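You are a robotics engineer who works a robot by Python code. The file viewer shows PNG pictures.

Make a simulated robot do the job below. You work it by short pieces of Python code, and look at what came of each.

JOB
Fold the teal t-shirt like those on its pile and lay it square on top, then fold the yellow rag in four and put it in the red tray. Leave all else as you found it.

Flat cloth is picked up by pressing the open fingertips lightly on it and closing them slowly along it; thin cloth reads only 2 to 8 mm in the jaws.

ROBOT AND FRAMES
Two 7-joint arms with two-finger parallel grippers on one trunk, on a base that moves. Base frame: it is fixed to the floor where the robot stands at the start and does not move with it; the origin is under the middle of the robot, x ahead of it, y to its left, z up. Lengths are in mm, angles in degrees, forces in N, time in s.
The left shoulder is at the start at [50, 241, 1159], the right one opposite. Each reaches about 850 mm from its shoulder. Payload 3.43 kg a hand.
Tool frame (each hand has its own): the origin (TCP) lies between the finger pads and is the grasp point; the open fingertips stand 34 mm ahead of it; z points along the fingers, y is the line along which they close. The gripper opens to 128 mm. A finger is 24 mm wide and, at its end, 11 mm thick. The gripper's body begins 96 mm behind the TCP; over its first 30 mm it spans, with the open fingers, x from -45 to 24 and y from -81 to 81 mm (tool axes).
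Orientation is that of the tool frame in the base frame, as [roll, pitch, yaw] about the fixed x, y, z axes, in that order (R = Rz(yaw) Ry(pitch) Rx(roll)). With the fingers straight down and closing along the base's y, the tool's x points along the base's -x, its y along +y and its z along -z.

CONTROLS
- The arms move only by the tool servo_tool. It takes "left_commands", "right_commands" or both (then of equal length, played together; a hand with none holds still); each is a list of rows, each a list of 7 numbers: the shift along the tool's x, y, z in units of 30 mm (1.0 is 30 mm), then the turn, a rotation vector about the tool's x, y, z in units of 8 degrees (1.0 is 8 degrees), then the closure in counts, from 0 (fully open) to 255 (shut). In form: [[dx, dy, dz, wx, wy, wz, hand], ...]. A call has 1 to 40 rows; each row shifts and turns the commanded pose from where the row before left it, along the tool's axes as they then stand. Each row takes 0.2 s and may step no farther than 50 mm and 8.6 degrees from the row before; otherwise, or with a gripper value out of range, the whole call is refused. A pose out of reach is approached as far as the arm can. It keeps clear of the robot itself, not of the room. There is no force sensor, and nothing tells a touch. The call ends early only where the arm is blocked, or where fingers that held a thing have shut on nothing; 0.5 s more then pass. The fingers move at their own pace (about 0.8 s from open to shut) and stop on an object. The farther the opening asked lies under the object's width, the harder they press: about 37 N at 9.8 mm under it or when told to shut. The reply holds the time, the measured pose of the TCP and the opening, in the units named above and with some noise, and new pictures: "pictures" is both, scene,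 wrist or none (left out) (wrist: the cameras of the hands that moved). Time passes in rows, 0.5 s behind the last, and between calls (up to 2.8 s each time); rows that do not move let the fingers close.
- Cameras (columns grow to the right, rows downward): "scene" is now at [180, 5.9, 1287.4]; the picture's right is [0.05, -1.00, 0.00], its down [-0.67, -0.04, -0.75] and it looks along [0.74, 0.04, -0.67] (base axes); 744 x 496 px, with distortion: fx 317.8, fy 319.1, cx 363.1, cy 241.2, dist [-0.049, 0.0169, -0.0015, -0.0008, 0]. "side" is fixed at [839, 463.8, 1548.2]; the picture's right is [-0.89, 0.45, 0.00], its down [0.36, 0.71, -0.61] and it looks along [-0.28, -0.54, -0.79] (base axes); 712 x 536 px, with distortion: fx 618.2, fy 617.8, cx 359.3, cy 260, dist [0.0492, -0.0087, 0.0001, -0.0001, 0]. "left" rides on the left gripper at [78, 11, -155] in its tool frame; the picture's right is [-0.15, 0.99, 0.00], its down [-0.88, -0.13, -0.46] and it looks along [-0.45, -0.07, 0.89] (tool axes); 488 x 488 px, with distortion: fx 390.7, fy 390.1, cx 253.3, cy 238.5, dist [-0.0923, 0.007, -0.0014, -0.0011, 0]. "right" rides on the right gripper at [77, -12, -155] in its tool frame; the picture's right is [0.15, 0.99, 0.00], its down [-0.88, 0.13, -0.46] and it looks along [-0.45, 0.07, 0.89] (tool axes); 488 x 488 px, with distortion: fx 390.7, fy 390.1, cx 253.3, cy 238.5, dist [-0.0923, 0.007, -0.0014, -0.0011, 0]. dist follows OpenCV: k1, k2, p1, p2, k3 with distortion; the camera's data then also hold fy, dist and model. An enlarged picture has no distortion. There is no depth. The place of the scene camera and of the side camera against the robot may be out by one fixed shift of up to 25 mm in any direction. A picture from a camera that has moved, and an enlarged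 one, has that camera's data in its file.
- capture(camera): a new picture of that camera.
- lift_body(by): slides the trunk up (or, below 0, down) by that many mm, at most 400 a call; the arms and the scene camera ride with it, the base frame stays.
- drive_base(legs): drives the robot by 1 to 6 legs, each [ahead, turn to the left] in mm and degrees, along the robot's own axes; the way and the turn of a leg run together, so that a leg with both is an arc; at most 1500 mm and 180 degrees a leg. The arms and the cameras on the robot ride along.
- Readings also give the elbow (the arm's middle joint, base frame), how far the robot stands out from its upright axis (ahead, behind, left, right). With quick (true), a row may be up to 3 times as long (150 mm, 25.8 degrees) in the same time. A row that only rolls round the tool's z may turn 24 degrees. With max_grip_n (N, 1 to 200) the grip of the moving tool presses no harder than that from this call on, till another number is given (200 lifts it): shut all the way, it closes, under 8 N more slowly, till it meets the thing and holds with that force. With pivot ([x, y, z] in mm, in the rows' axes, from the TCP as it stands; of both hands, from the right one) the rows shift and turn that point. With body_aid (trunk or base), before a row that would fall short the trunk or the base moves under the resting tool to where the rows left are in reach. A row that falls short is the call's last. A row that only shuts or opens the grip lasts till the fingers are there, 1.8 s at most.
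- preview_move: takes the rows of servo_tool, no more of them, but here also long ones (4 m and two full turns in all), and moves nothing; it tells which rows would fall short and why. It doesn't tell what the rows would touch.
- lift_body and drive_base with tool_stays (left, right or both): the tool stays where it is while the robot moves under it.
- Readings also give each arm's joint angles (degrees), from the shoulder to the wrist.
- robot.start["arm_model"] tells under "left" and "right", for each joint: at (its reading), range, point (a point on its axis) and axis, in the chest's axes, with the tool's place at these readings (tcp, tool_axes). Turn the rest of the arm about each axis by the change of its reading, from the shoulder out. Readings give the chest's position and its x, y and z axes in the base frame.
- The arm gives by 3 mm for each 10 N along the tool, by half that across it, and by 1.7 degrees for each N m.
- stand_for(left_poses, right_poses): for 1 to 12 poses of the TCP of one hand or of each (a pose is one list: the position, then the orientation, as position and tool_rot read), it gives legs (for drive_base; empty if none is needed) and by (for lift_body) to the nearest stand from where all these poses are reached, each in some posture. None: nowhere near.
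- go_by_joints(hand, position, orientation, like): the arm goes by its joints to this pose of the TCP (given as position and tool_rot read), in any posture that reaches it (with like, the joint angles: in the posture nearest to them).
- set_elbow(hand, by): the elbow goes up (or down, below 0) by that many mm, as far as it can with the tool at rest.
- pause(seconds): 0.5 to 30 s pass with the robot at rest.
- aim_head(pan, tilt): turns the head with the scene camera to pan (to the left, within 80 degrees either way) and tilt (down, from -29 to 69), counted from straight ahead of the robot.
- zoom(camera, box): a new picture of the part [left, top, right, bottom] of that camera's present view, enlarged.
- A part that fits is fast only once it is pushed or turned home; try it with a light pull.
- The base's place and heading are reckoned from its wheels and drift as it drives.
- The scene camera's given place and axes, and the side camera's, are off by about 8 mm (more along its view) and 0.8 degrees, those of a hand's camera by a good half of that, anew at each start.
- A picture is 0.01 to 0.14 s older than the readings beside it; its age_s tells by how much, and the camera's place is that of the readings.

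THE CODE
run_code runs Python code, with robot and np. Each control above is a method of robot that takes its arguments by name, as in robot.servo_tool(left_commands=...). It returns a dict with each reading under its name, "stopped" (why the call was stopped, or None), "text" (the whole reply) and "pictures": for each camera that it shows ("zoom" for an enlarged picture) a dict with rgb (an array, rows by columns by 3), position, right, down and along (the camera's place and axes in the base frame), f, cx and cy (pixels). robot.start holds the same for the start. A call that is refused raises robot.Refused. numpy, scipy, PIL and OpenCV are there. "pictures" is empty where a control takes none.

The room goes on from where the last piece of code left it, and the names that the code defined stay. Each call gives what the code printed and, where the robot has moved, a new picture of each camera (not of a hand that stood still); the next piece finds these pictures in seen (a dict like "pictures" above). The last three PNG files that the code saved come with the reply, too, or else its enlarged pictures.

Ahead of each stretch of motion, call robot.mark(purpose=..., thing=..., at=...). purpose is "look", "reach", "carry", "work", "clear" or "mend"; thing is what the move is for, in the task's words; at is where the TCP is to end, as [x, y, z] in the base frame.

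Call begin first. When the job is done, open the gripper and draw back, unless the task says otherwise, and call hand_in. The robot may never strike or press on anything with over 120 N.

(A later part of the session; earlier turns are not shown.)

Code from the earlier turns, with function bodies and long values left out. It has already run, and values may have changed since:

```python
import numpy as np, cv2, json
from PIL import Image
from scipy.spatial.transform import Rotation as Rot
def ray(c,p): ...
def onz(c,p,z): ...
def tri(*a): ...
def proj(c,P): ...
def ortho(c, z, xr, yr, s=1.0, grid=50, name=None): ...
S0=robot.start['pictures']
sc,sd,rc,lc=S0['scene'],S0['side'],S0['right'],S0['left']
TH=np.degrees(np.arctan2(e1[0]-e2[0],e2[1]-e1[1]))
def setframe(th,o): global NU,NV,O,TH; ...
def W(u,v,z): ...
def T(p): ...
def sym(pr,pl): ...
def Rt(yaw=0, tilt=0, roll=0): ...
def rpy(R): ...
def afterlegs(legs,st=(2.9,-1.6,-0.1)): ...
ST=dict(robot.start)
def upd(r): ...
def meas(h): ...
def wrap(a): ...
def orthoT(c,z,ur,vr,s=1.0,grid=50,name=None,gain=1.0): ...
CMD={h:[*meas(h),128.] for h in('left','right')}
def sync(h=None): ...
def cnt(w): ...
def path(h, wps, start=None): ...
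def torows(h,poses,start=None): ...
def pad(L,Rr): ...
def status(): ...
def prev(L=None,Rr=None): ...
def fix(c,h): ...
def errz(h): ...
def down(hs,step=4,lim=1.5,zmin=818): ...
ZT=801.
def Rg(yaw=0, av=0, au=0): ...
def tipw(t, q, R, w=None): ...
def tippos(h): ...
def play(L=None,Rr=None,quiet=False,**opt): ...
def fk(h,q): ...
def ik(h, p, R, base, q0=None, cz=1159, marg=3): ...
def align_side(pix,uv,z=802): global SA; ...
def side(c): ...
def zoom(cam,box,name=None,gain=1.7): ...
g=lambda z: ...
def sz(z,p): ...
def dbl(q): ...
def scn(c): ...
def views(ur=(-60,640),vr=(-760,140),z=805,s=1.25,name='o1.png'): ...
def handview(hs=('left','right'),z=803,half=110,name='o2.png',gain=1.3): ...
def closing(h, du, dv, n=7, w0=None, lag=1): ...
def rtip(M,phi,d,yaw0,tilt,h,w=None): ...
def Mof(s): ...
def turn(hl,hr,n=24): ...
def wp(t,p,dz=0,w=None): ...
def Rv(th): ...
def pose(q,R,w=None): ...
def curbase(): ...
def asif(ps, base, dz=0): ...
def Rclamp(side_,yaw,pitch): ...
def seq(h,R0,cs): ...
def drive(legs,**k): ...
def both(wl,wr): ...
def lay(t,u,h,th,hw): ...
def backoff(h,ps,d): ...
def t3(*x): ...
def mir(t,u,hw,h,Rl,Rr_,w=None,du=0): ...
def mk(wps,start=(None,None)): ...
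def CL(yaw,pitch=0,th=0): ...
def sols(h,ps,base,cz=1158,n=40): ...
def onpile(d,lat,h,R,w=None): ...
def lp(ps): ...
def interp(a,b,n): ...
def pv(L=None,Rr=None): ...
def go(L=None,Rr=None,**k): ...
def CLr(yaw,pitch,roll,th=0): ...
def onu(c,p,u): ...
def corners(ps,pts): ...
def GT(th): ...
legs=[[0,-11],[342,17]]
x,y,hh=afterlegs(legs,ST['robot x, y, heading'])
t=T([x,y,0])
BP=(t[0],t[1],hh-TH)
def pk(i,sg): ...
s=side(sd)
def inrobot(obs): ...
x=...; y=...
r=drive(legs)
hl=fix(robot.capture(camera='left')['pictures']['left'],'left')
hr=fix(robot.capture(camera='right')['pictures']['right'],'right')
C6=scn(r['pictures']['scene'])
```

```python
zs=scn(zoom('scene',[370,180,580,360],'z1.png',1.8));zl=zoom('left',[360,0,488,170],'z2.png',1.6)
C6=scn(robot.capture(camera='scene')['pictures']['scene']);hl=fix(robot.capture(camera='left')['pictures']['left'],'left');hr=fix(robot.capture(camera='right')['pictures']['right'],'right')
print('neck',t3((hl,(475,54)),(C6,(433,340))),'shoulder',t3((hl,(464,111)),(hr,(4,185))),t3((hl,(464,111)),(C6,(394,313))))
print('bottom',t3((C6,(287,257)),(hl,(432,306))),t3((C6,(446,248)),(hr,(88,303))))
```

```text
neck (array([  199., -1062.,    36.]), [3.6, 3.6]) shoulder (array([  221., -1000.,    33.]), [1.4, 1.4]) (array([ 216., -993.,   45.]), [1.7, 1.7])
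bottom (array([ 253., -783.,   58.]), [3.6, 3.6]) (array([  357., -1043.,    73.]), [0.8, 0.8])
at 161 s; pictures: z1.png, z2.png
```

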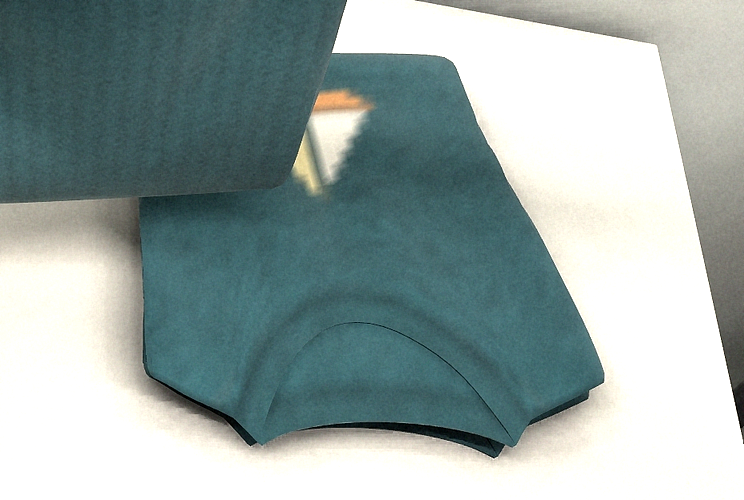

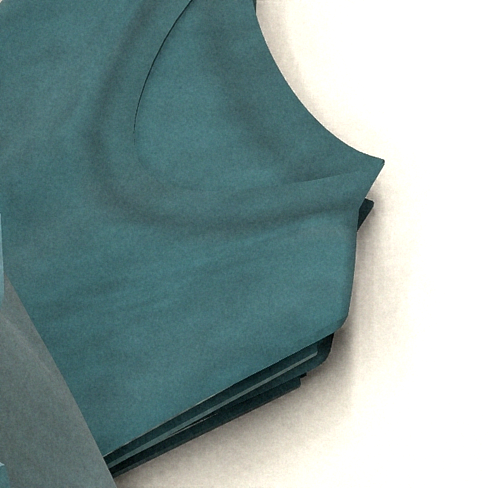

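```python
PC=np.array([411.,-1072]);PA=18.9
def pw(t,d,h,th,hw=95.5,lat=0,w=None,skew=0):
    return wp(t,onpile(d+skew,lat+hw,h,GT(th)[0],w if w is not None else 0)),wp(t,onpile(d-skew,lat-hw,h,GT(th)[1],w if w is not None else 0))
CMD['left'][2]=CMD['right'][2]=0
L,Rr=mk([pw(11,125,322,-26,lat=10),pw(15,136,304,-24)])
r=go(L,Rr)
def pilefr(p):
    q=T(p)[:2]-PC;a=np.radians(PA);return np.array([q[0]*np.cos(a)+q[1]*np.sin(a),-q[0]*np.sin(a)+q[1]*np.cos(a),p[2]-ZT]).round()
zs=scn(zoom('scene',[330,140,600,360],'z1.png',1.8))
```

```text
left uvz [ 484.9 -918.9 1119.3] err [ 0.5 -0.  -0.4] rot err 0.3 w 7.8 q [75.3, -1.9, -29.2, 48.8, -115.5, 62.1, -99.7] elbow [  43. -774. 1096.]
right uvz [  563.1 -1147.9  1119.4] err [ 0.3  0.1 -0.3] rot err 0.1 w 8.0 q [77.7, 30.2, -14.5, 36.5, -98.1, 85.4, -129.0] elbow [  227. -1361.  1119.]
base [ -207. -1109.] 20.5 chest z 1157.3 t 167.5
tips [ 509.2 -937.6  303.5] [  570.9 -1118.2   303.7]
at 168 s; pictures: scene, right, left, side, z1.png
```

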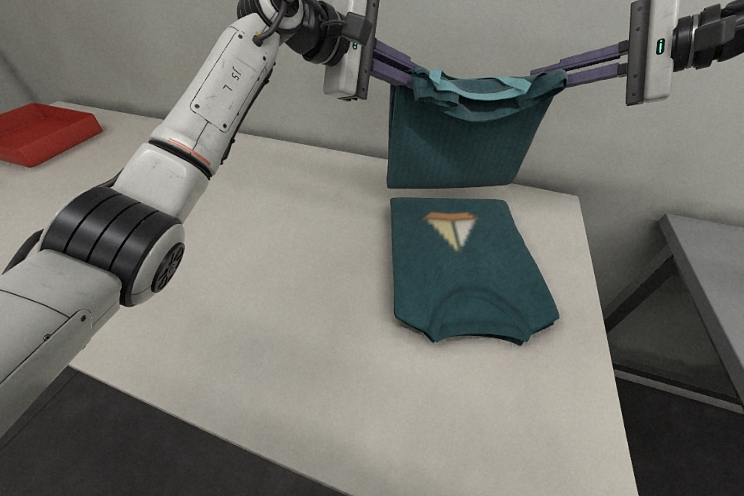

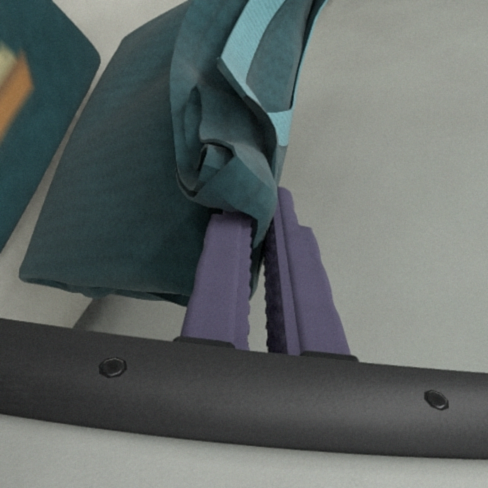

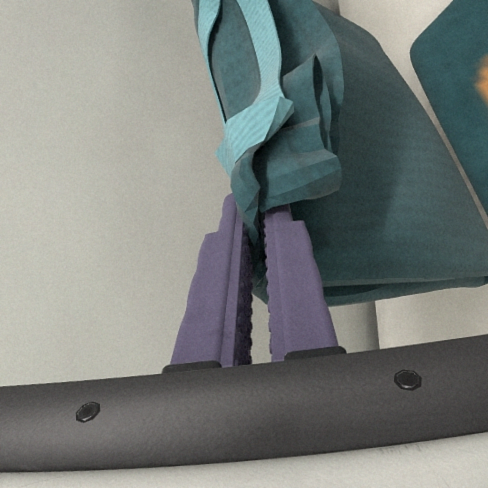

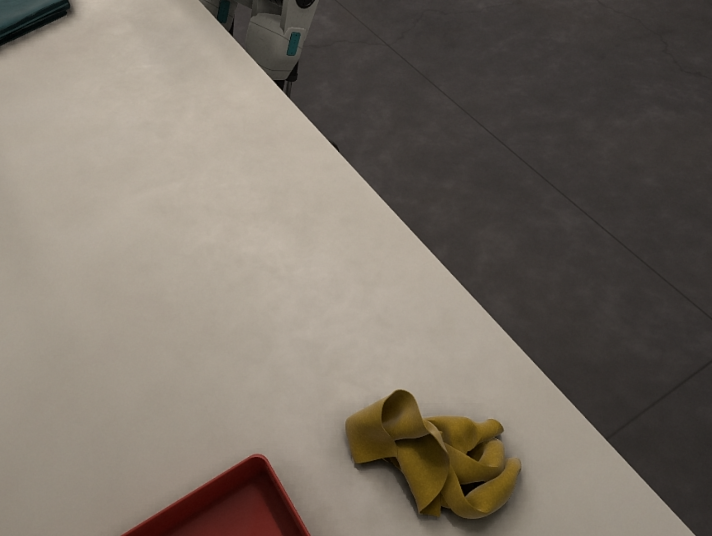

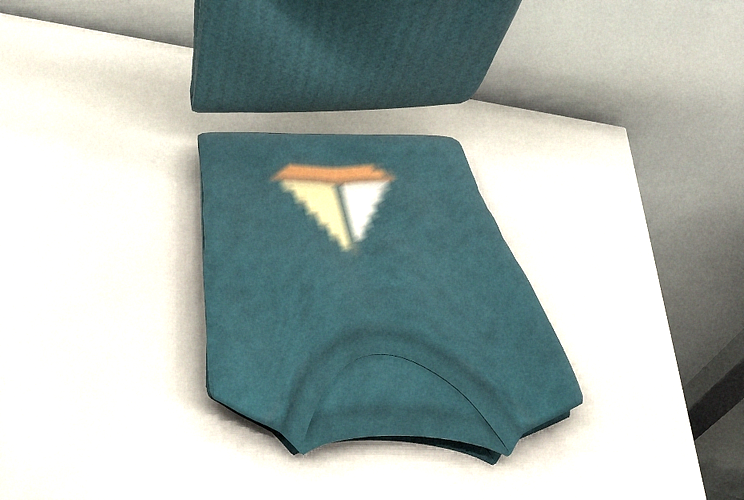

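```python
cap=lambda k:robot.capture(camera=k)['pictures'][k]
hl=fix(cap('left'),'left');hr=fix(cap('right'),'right');zs=scn(zoom('scene',[330,140,600,360],'z1.png',1.8))
Image.fromarray(np.hstack([hl['rgb'],hr['rgb']])).save('z2.png')
print('pile',[pilefr(onz(zs,p,ZT+34)).tolist() for p in((199,135),(456,139),(207,385),(583,400),(304,450),(510,455))])
```

```text
pile [[147.0, 134.0, 34.0], [148.0, -127.0, 34.0], [-150.0, 138.0, 34.0], [-154.0, -131.0, 34.0], [-199.0, 74.0, 34.0], [-199.0, -65.0, 34.0]]
at 168 s; pictures: z1.png, z2.png
```

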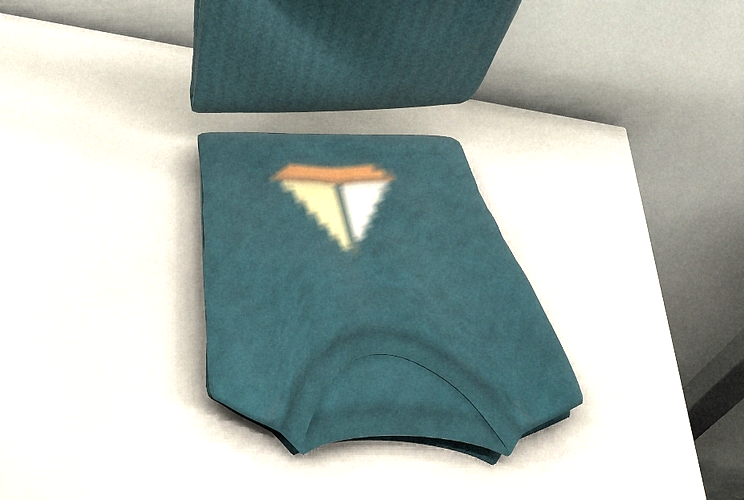

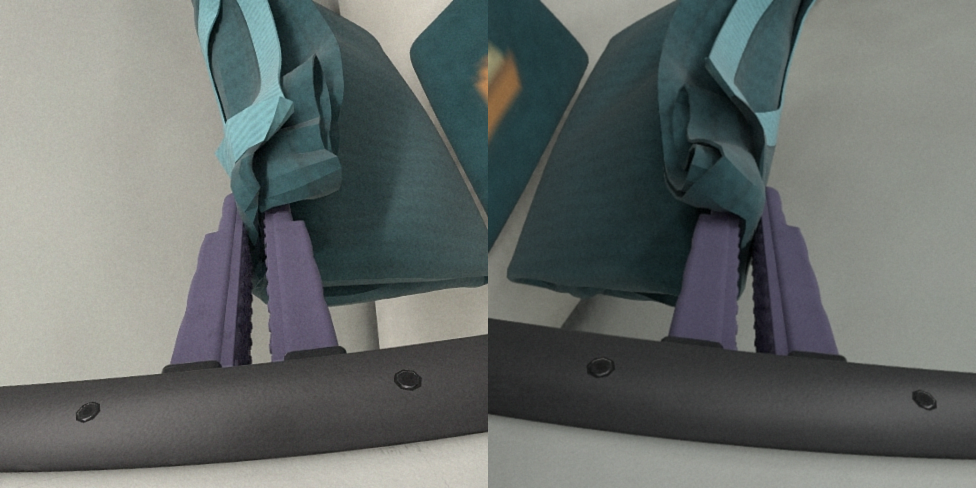

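```python
def tp(*x):
    P,e=tri(*x);return pilefr(P),e
print('shirt L',tp((hr,(122,40)),(zs,(192,110))),'R',tp((hl,(383,44)),(hr,(20,277)),(zs,(466,102))))
print('pile L',tp((hr,(100,62)),(zs,(199,135))),'R',tp((hl,(410,52)),(zs,(456,139))))
print([pilefr(onz(hr,(100,62),ZT+33)),pilefr(onz(hl,(410,52),ZT+33))])
```

```text
shirt L (array([158., 143.,  58.]), [1.2, 1.2]) R (array([ 161., -138.,   73.]), [6.9, 4.5, 8.7])
pile L (array([169., 133.,  17.]), [0.1, 0.1]) R (array([ 149., -131.,   38.]), [5.1, 5.1])
[array([161., 119.,  33.]), array([ 154., -142.,   33.])]
at 168 s; pictures: none, as the robot has not moved
```

```python
L,Rr=mk([pw(3,124,280,-24),pw(7,68,242,-28),pw(11,0,185,-36),pw(15,-62,128,-42),pw(18,-92,88,-42)])
r=go(L,Rr)
zs=scn(zoom('scene',[330,150,600,370],'z1.png',1.8))
```

```text
left uvz [ 274.2 -991.   907.4] err [ 0.4  0.1 -0.8] rot err 0.2 w 7.8 q [31.0, 13.2, -36.4, 104.5, -128.2, 67.4, -70.4] elbow [-109. -747.  905.]
right uvz [  353.  -1219.6   907.6] err [ 0.8  0.5 -0.6] rot err 0.4 w 8.0 q [12.4, 42.4, 8.6, 95.3, -88.2, 84.8, -108.7] elbow [   60. -1487.   941.]
base [ -206. -1109.] 20.5 chest z 1158.0 t 171.8
tips [  293.4 -1011.4    87.3] [  355.7 -1191.6    87.6]
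at 172 s; pictures: scene, right, left, side, z1.png
```

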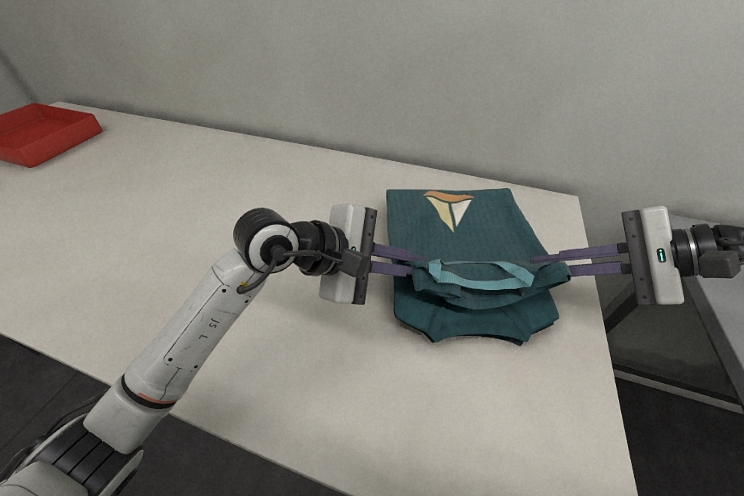

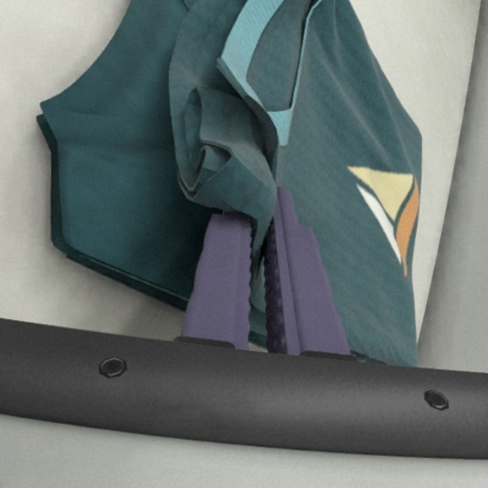

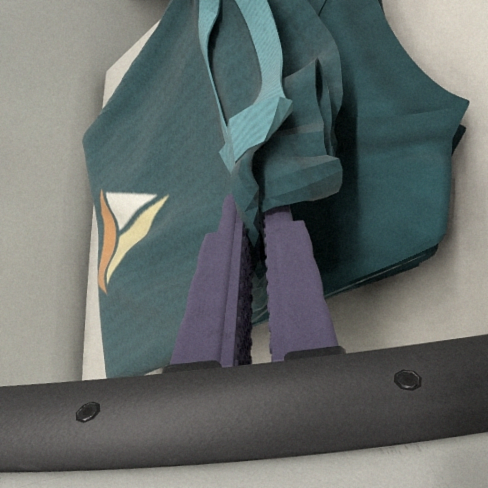

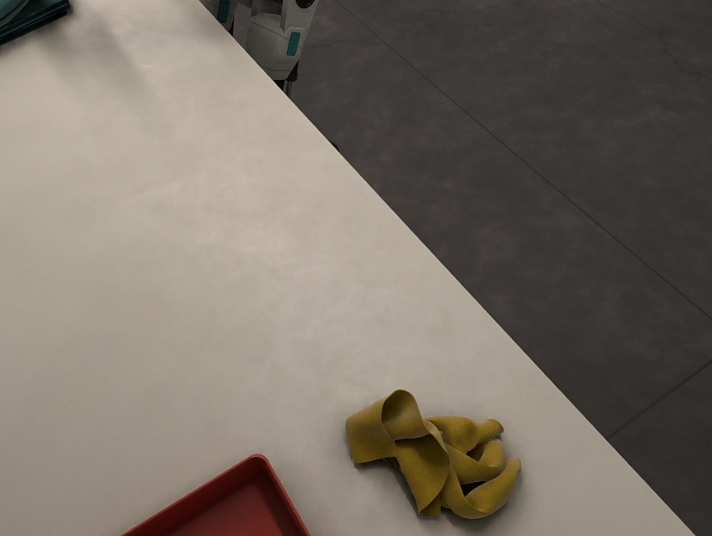

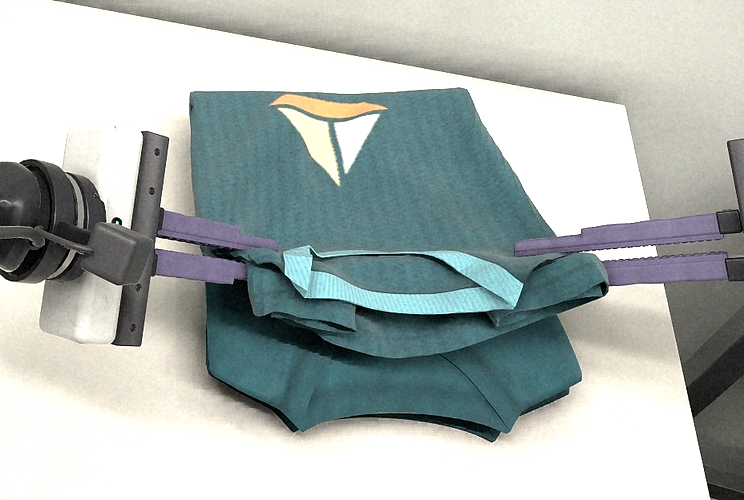

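```python
hl=fix(seen['left'],'left');hr=fix(seen['right'],'right')
print('far R',tp((hl,(83,139)),(zs,(466,89))),'far L',tp((hr,(421,138)),(zs,(191,93))))
print([pilefr(onz(zs,p,ZT+53)).tolist() for p in((191,93),(466,89))],pilefr(onz(hl,(83,139),ZT+53)),pilefr(onz(hr,(421,138),ZT+53)))
print('pile near',[pilefr(onz(zs,p,ZT+34)).tolist() for p in((207,362),(583,379),(304,428),(510,433))])
for th in (-42,-30,-20):
    p=onpile(-100,95,58,GT(th)[0]);print(th,corners(p,[(x,y,z) for x in(-45,24) for y in(-81,81) for z in(-96,-126)])[:,2].min(),corners(p,[(x,y,34) for x in(-12,12) for y in(-15,15)])[:,2].min())
```

```text
far R (array([ 121., -112.,   88.]), [0.3, 0.3]) far L (array([157., 142.,  56.]), [4.2, 4.2])
[[155.0, 143.0, 53.0], [170.0, -138.0, 53.0]] [ 204. -188.   53.] [174. 154.  53.]
pile near [[-150.0, 137.0, 34.0], [-156.0, -132.0, 34.0], [-200.0, 74.0, 34.0], [-199.0, -65.0, 34.0]]
-42 56.0 42.0
-30 39.0 41.0
-20 26.0 41.0
at 172 s; pictures: none, as the robot has not moved
```

```python
L,Rr=mk([pw(3,-105,78,-34,skew=2),pw(6,-106,61,-22,skew=2)])
r=go(L,Rr)
zs=scn(zoom('scene',[330,150,600,370],'z1.png',1.8))
```

```text
left uvz [ 257.4 -996.7  875.6] err [ 0.6  0.1 -0.5] rot err 0.2 w 7.8 q [18.5, 17.5, -40.1, 110.5, -140.1, 47.4, -82.7] elbow [-173. -748.  878.]
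right uvz [  331.8 -1227.    876.3] err [0.3 0.2 0.2] rot err 0.2 w 8.0 q [-3.8, 33.9, 19.4, 101.9, -87.5, 74.4, -132.1] elbow [  -14. -1480.   903.]
base [ -207. -1109.] 20.5 chest z 1157.0 t 173.6
tips [  282.2 -1015.3    60.6] [  340.  -1197.2    61.2]
at 174 s; pictures: scene, right, left, side, z1.png
```

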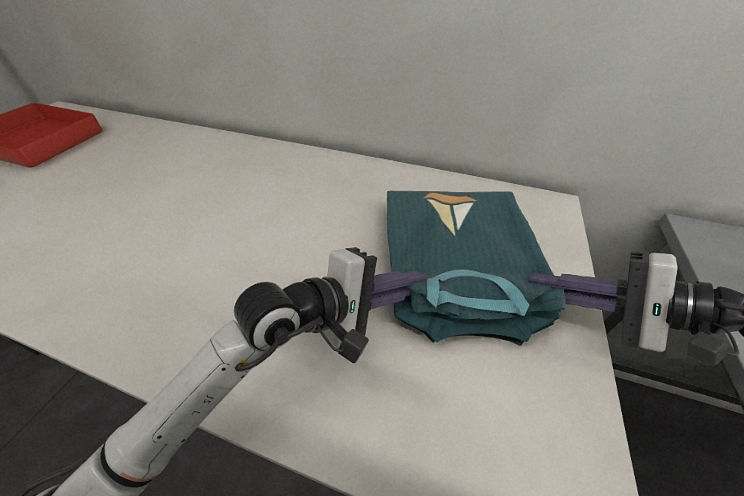

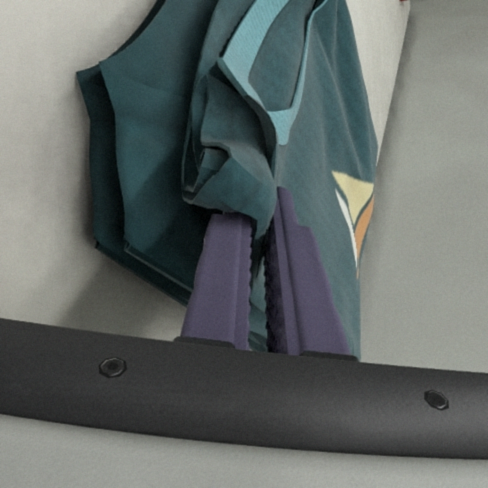

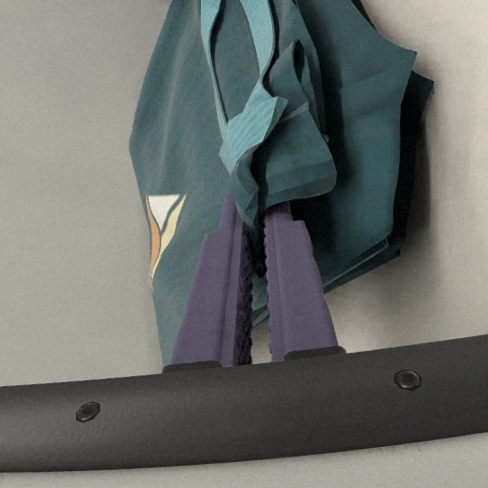

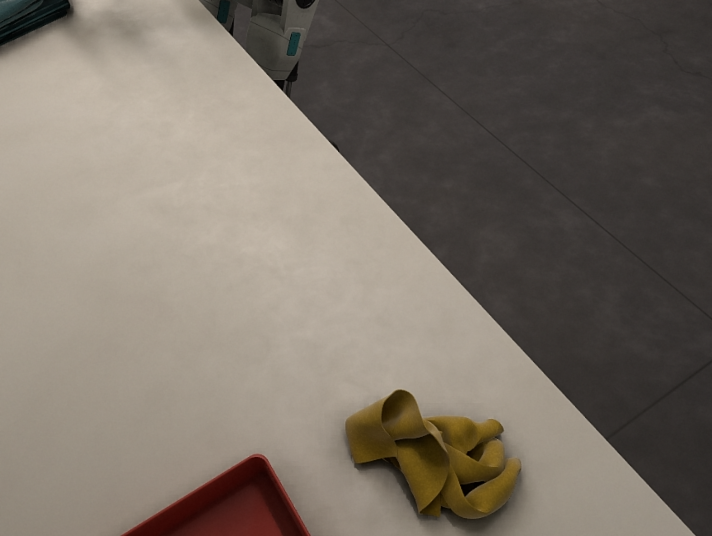

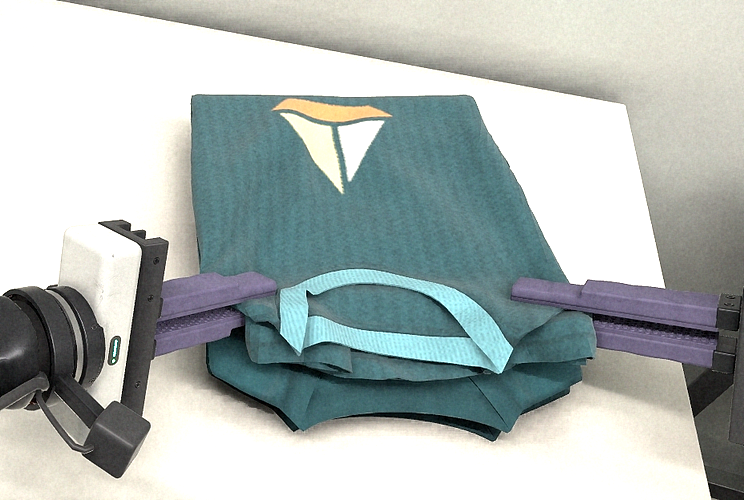

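```python
L,Rr=mk([pw(3,-104,68,-22,skew=2,w=28),pw(8,-146,69,-22,hw=160,skew=2,w=28),pw(11,-160,85,-26,hw=190,w=34),pw(16,-150,170,-42,hw=215,w=50)])
robot.mark(purpose='clear',thing='teal t-shirt',at=L[-1][0].tolist())
r=go(L,Rr)
zs=scn(zoom('scene',[330,160,600,380],'z1.png',1.8))
zoom('left',[150,0,488,330],'z2.png',1.5);zoom('right',[0,0,338,330],'z3.png',1.5)
```

```text
left uvz [ 179.9 -896.   989.7] err [-0.3  0.7 -0.5] rot err 0.1 w 49.8 q [31.1, 36.8, -24.9, 125.4, -107.3, 72.9, -62.9] elbow [-174. -643.  950.]
right uvz [  336.4 -1352.1   989.9] err [ 0.4 -0.2 -0.3] rot err 0.4 w 50.0 q [1.7, 60.2, 25.9, 89.7, -68.8, 94.0, -113.1] elbow [   39. -1562.  1012.]
base [ -207. -1109.] 20.5 chest z 1157.6 t 177.8
tips [ 199.1 -916.5  169.5] [  339.  -1324.1   169.8]
at 178 s; pictures: scene, right, left, side, z1.png, z2.png, z3.png
```

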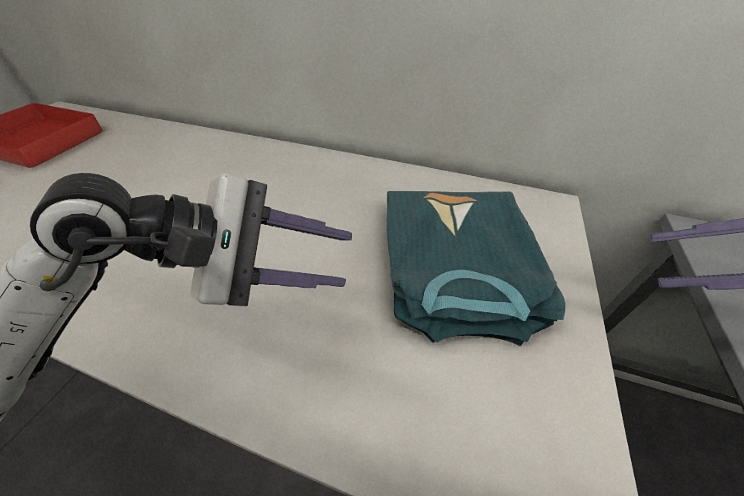

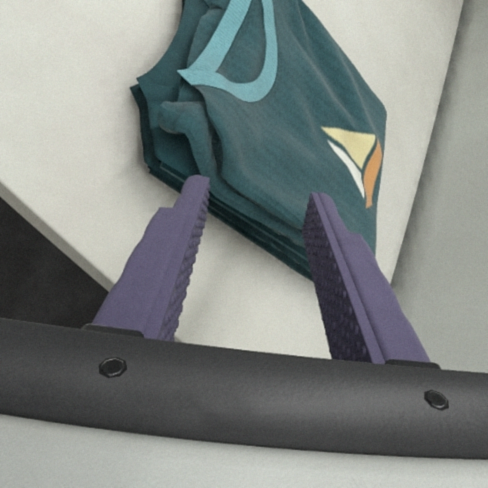

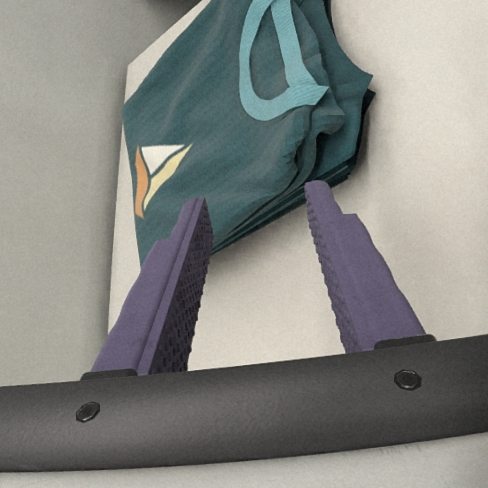

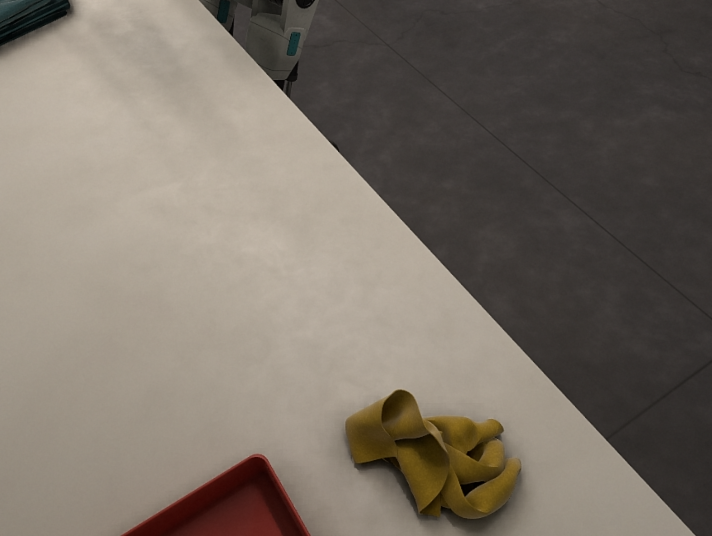

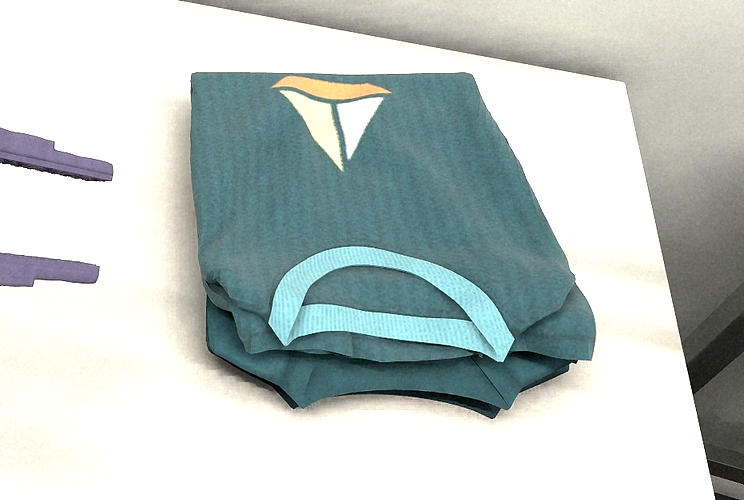

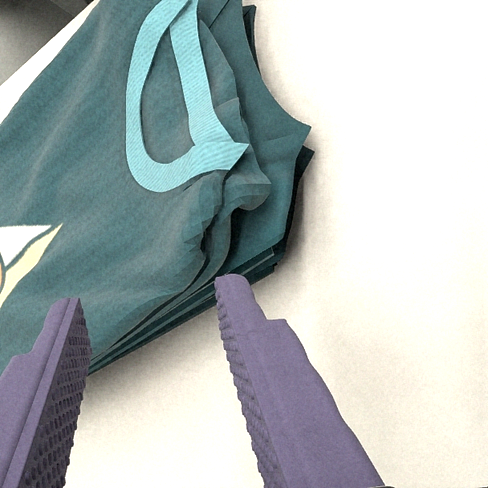

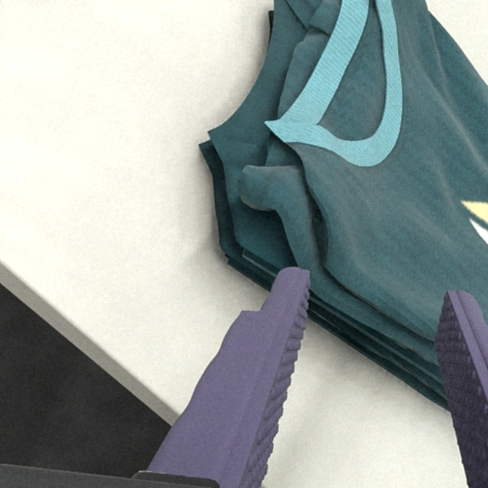

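```python
hl=fix(seen['left'],'left');hr=fix(seen['right'],'right')
print('neck L',tp((hl,(329,88)),(zs,(284,345))),'neck R',tp((hr,(178,71)),(zs,(502,362))))
print('pile neck L',tp((hl,(373,77)),(zs,(304,405))),'R',tp((hr,(138,80)),(zs,(510,410))))
print('front neck',tp((hl,(241,40)),(hr,(276,40))))
print('hem L',tp((hl,(341,122)),(zs,(246,351))),'hem R',tp((hr,(160,112)),(zs,(594,352))))
print('far',[pilefr(onz(zs,p,ZT+53)).tolist() for p in((191,73),(470,73))])
print('shoulders',[pilefr(onz(zs,p,ZT+56)).tolist() for p in((202,280),(576,280))])
zoom('scene',[385,270,575,355],'z1.png',2.2);zoom('left',[280,0,400,200],'z2.png',2.0);zoom('right',[120,0,260,200],'z3.png',2.0)
```

```text
neck L (array([-172.,   88.,   66.]), [2.0, 2.0]) neck R (array([-171.,  -64.,   47.]), [0.1, 0.1])
pile neck L (array([-195.,   71.,   25.]), [0.2, 0.2]) R (array([-190.,  -75.,   16.]), [0.0, 0.0])
front neck (array([-118.,   -4.,   97.]), [2.9, 2.9])
hem L (array([-165.,  111.,   49.]), [3.3, 3.3]) hem R (array([-173., -121.,   61.]), [3.0, 3.0])
far [[149.0, 144.0, 53.0], [158.0, -139.0, 53.0]]
shoulders [[-113.0, 141.0, 56.0], [-105.0, -138.0, 56.0]]
at 178 s; pictures: z1.png, z2.png, z3.png
```

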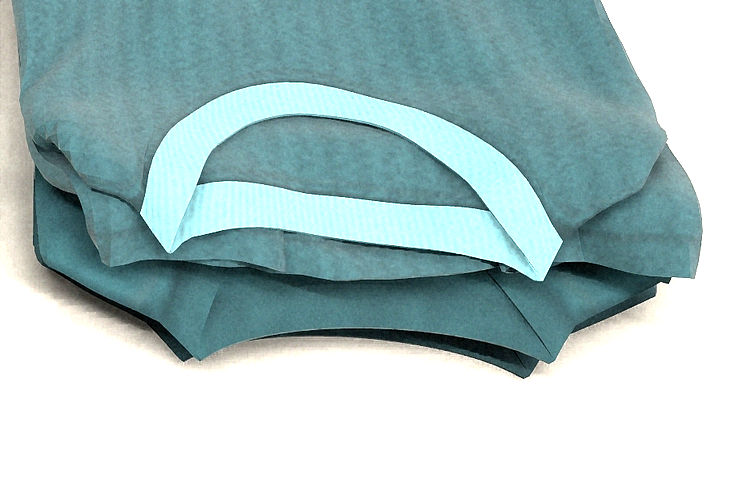

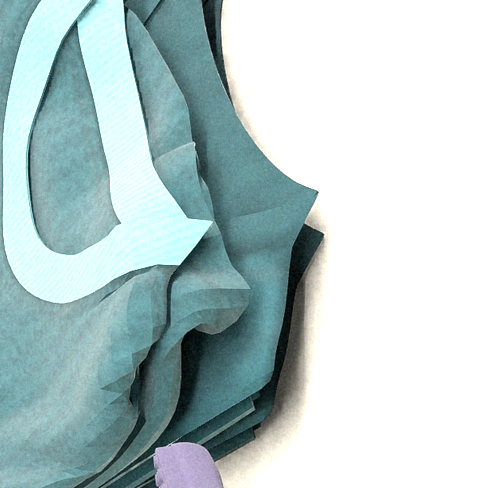

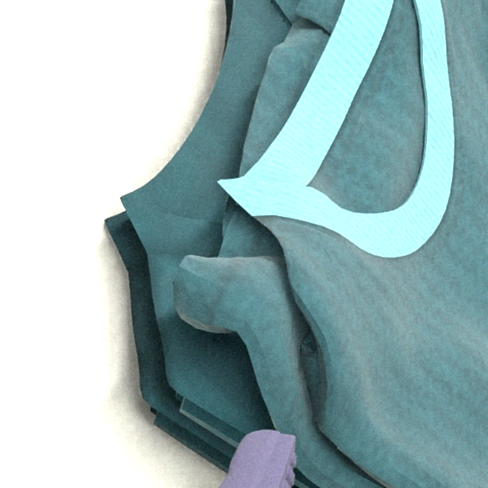

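```python
print('sail tip',tp((hl,(192,144)),(hr,(322,130)),(zs,(343,171))))
print('hull R',tp((hl,(137,148)),(hr,(371,206)),(zs,(391,92))),'hull L',tp((hl,(141,219)),(zs,(272,86))))
A=[orthoT(c,ZT+62,(150,650),(-1330,-830),s=1.0,gain=1.4) for c in(hl,hr,zs)]
Image.fromarray(np.hstack(A)).save('o1.png')
zoom('side',[0,0,100,75],'z2.png',2.5)
```

```text
sail tip (array([18.,  8., 52.]), [4.7, 2.5, 6.4])
hull R (array([115., -51.,  68.]), [3.7, 3.9, 7.1]) hull L (array([95., 72., 84.]), [3.8, 3.8])
at 178 s; pictures: o1.png, z2.png
```

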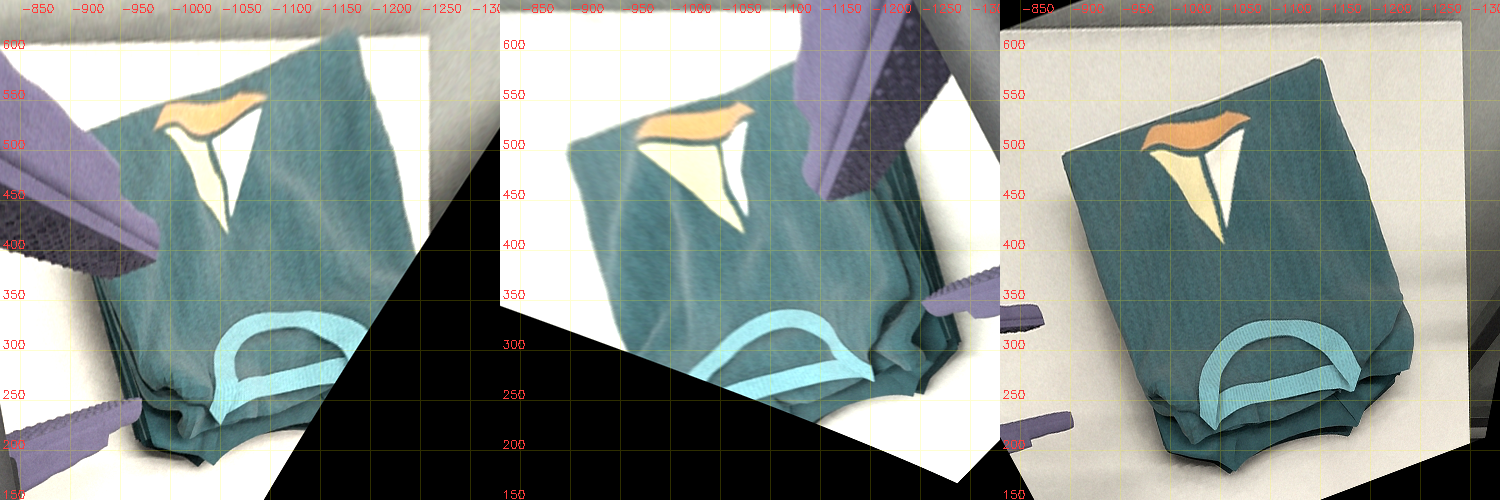

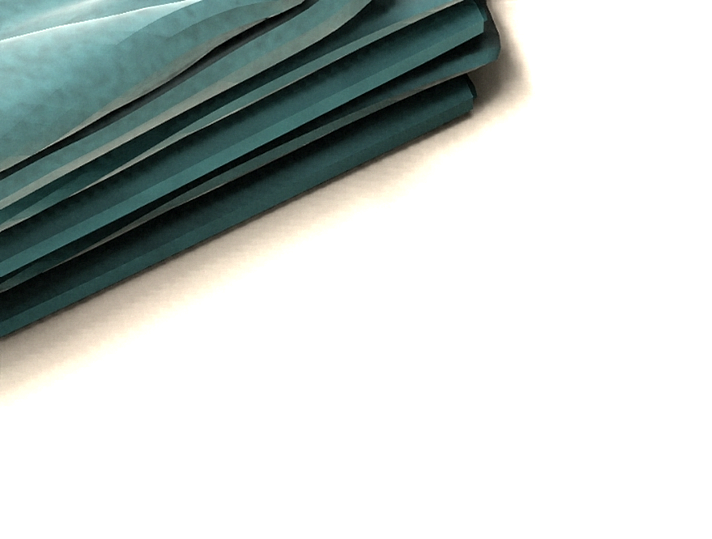

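```python
print('wall',[T(onz(S0['scene'],p,0)).round() for p in((140,490),(175,400))],'table left',[T(onz(S0['scene'],p,ZT)).round() for p in((54,356),(193,151))])
robot.mark(purpose='reach',thing='yellow rag',at=W(150,230,900).tolist())
b0=curbase();back=250
p1=np.array(b0[:2])-back*np.array([np.cos(np.radians(b0[2])),np.sin(np.radians(b0[2]))]);tg=np.array([-340,-20])
an=np.degrees(np.arctan2(tg[1]-p1[1],tg[0]-p1[0]));d=np.linalg.norm(tg-p1);print(p1,an,d)
r=drive([[-back,0],[0,an-b0[2]],[d,0],[0,1.1-an]])
```

```text
wall [array([-46., 762.,   0.]), array([243., 755.,   0.])] table left [array([-10., 540., 801.]), array([741., 565., 801.])]
[ -440.79345767 -1196.4181994 ] 85.10295694299737 1180.728207927634
[] None
left uvz [ 68.6  58.3 989.5] err [0. 0. 0.] rot err 0.0 w 49.8 q [31.1, 36.8, -25.0, 125.5, -107.4, 72.8, -63.0] elbow [-178.  417.  950.]
right uvz [  60.7 -423.5  989.9] err [0. 0. 0.] rot err 0.0 w 50.0 q [1.5, 60.1, 26.2, 89.8, -68.9, 93.9, -113.2] elbow [-290. -520. 1011.]
base [-371.   -5.] 0.9 chest z 1157.6 t 191.7
tips [ 79.8  32.5 169.3] [  72.8 -398.1  169.8]
at 192 s; pictures: scene, right, left, side
```

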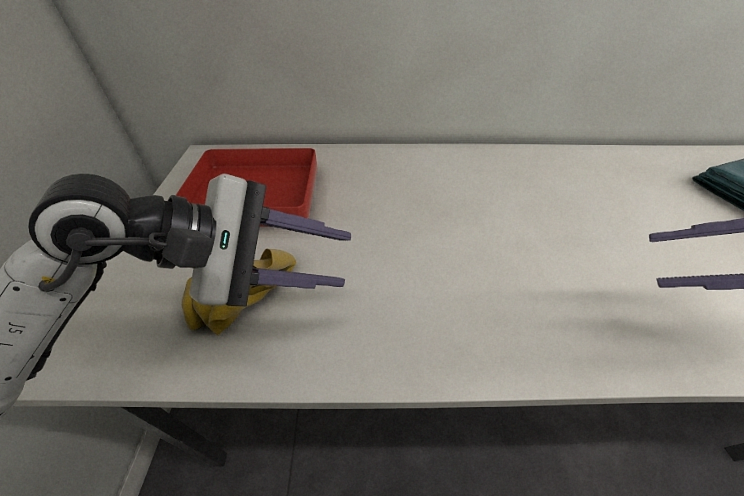

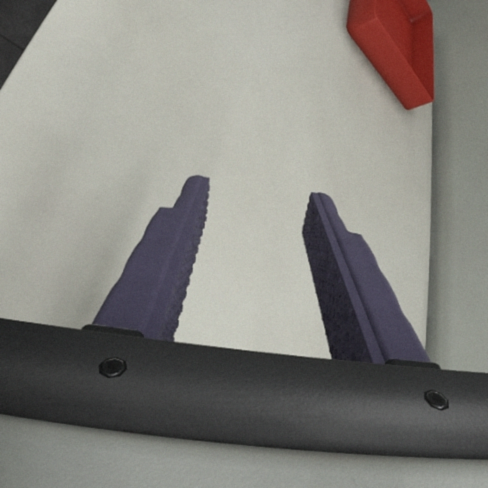

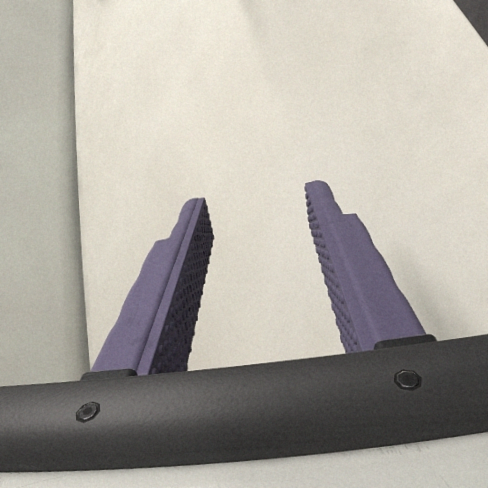

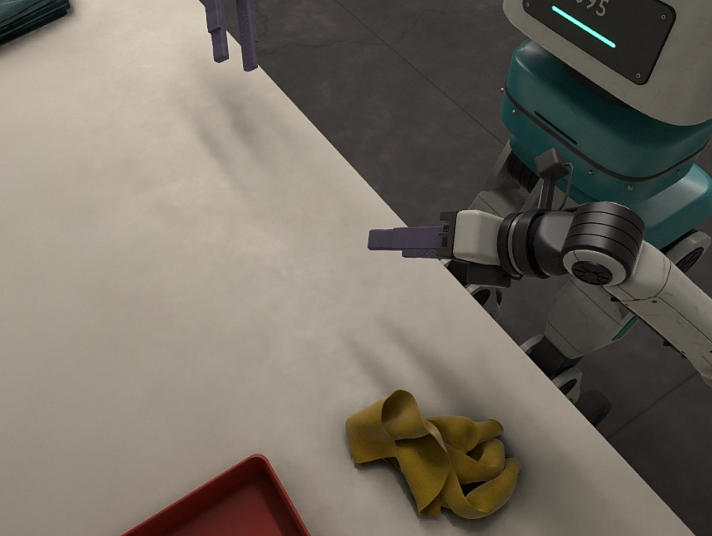

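```python
L=path('left',[tipw(12,(95,235,165),Rt(1,0),60)]);Rr=path('right',[tipw(12,(130,-40,170),Rg(-20,0,25),60)])
print(np.degrees(Rot.from_matrix(CMD['right'][1].T@Rg(-20,0,25)).magnitude()),np.degrees(Rot.from_matrix(CMD['left'][1].T@Rt(1,0)).magnitude()))
print(pv(L,Rr))
```

```text
52.868169983734155 81.94941133054064
every row is in reach
at 192 s; pictures: scene, side
```

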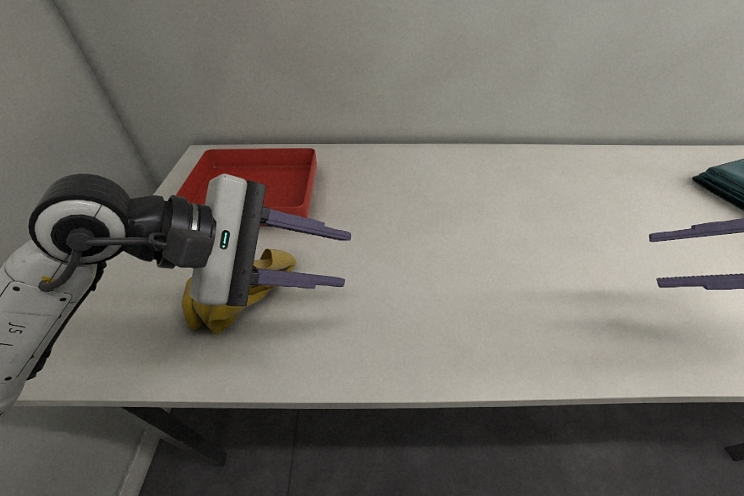

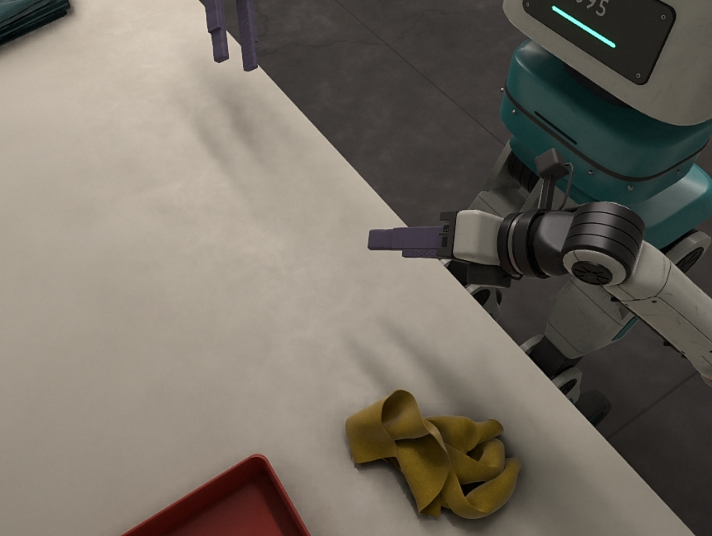

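```python
L=path('left',[tipw(12,(130,270,165),Rt(1,0),70)])
robot.mark(purpose='reach',thing='yellow rag',at=L[-1][0].tolist())
r=go(L)
def zfix(cam,box,name=None,gain=1.4):
    z=zoom(cam,box,name,gain)
    if cam in('left','right'):
        d={'left':(6,4.5),'right':(3,-4.5)}[cam];k=z['f']/390.7;z=dict(z);z['cx']+=d[0]*k;z['cy']+=d[1]*k
    if cam=='scene':z=scn(z)
    return z
Zs=zfix('scene',[165,235,315,345],'z1.png');Zd=zfix('side',[330,375,540,533],'z2.png',1.7);Zl=zfix('left',[80,80,380,380],'z3.png')
```

```text
left uvz [ 129.7  269.7 1000.3] err [-0.3 -0.3  0.3] rot err 0.2 w 70.8 q [88.7, 46.3, -73.7, 89.8, -91.1, 105.6, -136.5] elbow [ -96.  449. 1157.]
right uvz [  60.4 -423.6  990.2] err [-0.3 -0.1  0.3] rot err 0.1 w 50.0 q [1.6, 60.2, 26.2, 89.8, -68.8, 93.9, -113.1] elbow [-290. -520. 1011.]
base [-371.   -5.] 0.9 chest z 1156.6 t 194.6
tips [129.7 269.8 165.3] [  72.5 -398.2  170.1]
at 195 s; pictures: scene, left, side, z1.png, z2.png, z3.png
```

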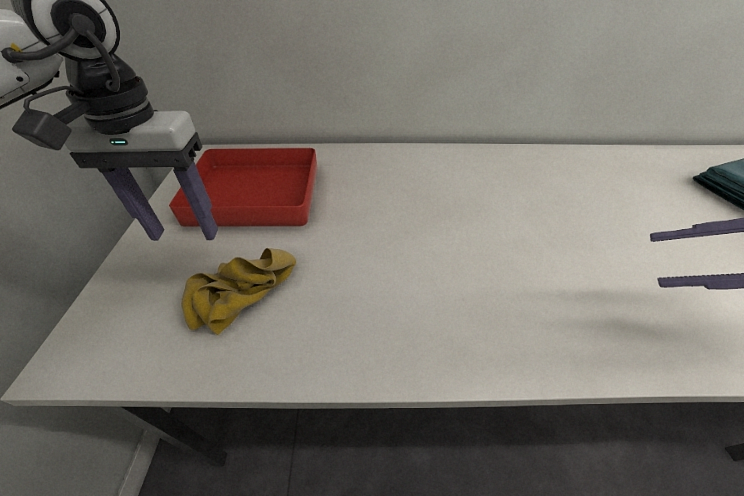

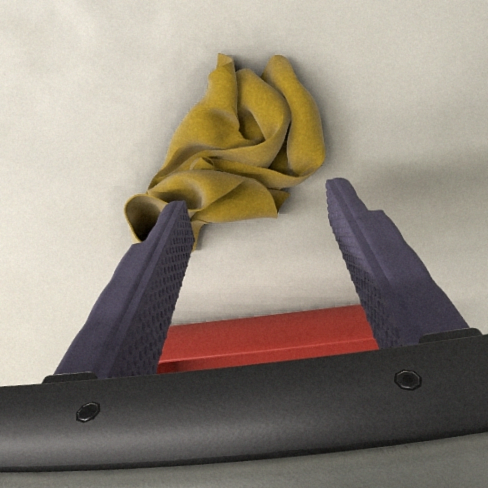

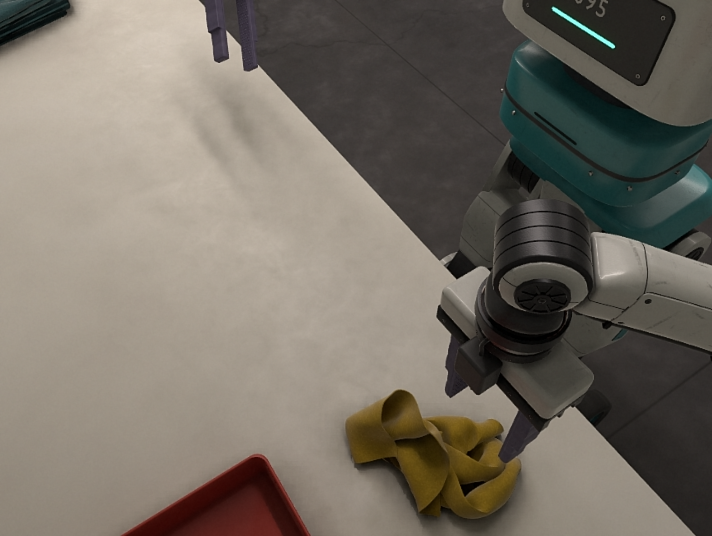

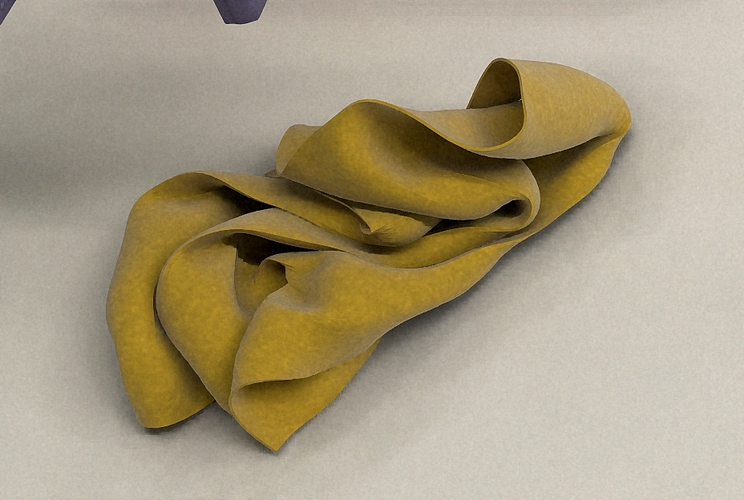

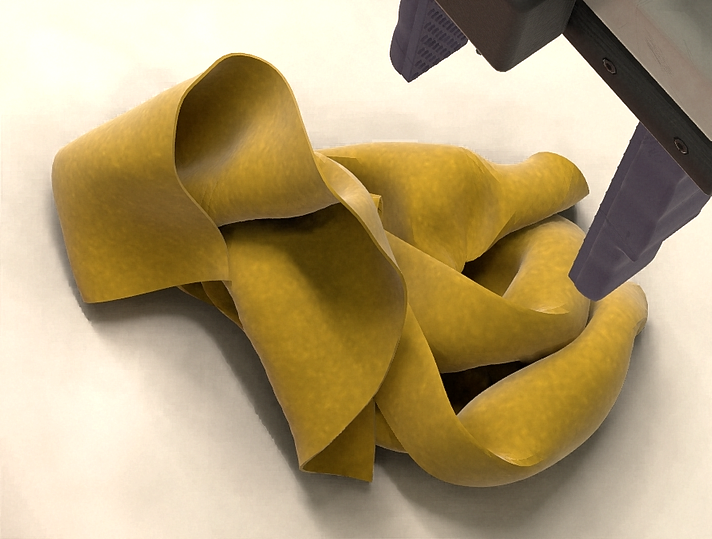

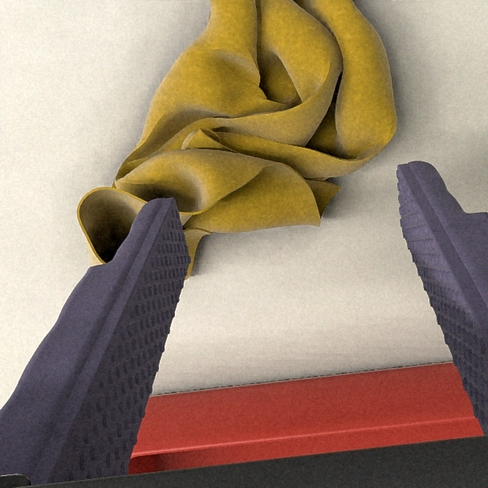

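```python
Zl=zfix('left',[115,45,335,265]);Image.fromarray(cv2.resize(np.clip(Zl['rgb']*1.3,0,255).astype(np.uint8),None,fx=2,fy=2,interpolation=cv2.INTER_CUBIC)).save('z3.png')
hl=fix(cap('left'),'left');C7=scn(cap('scene'))
print('edge',[T(onz(C7,p,ZT)).round()[:2] for p in((30,401),(700,397))])
print('corner c',t3((hl,(219,54)),(Zs,(276,452))),'side raw',T(onz(Zd,(588,195),ZT+8)).round())
print('corner a',t3((hl,(288,192)),(Zs,(264,174))),'side raw',T(onz(Zd,(372,482),ZT+8)).round())
print('fold near a',t3((hl,(278,217)),(Zs,(292,126))),'side raw',T(onz(Zd,(301,470),ZT+25)).round())
zfix('scene',[205,250,275,300],'z1.png',1.7);zfix('side',[365,405,475,525],'z2.png',2.3);
```

```text
edge [array([-63., 485.]), array([ -44., -491.])]
corner c (array([ 51., 247.,  -5.]), [0.5, 0.5]) side raw [100. 270. 809.]
corner a (array([179., 293.,   1.]), [1.6, 1.6]) side raw [227. 306. 809.]
fold near a (array([196., 281.,  15.]), [3.1, 3.1]) side raw [248. 293. 826.]
at 195 s; pictures: z3.png, z1.png, z2.png
```

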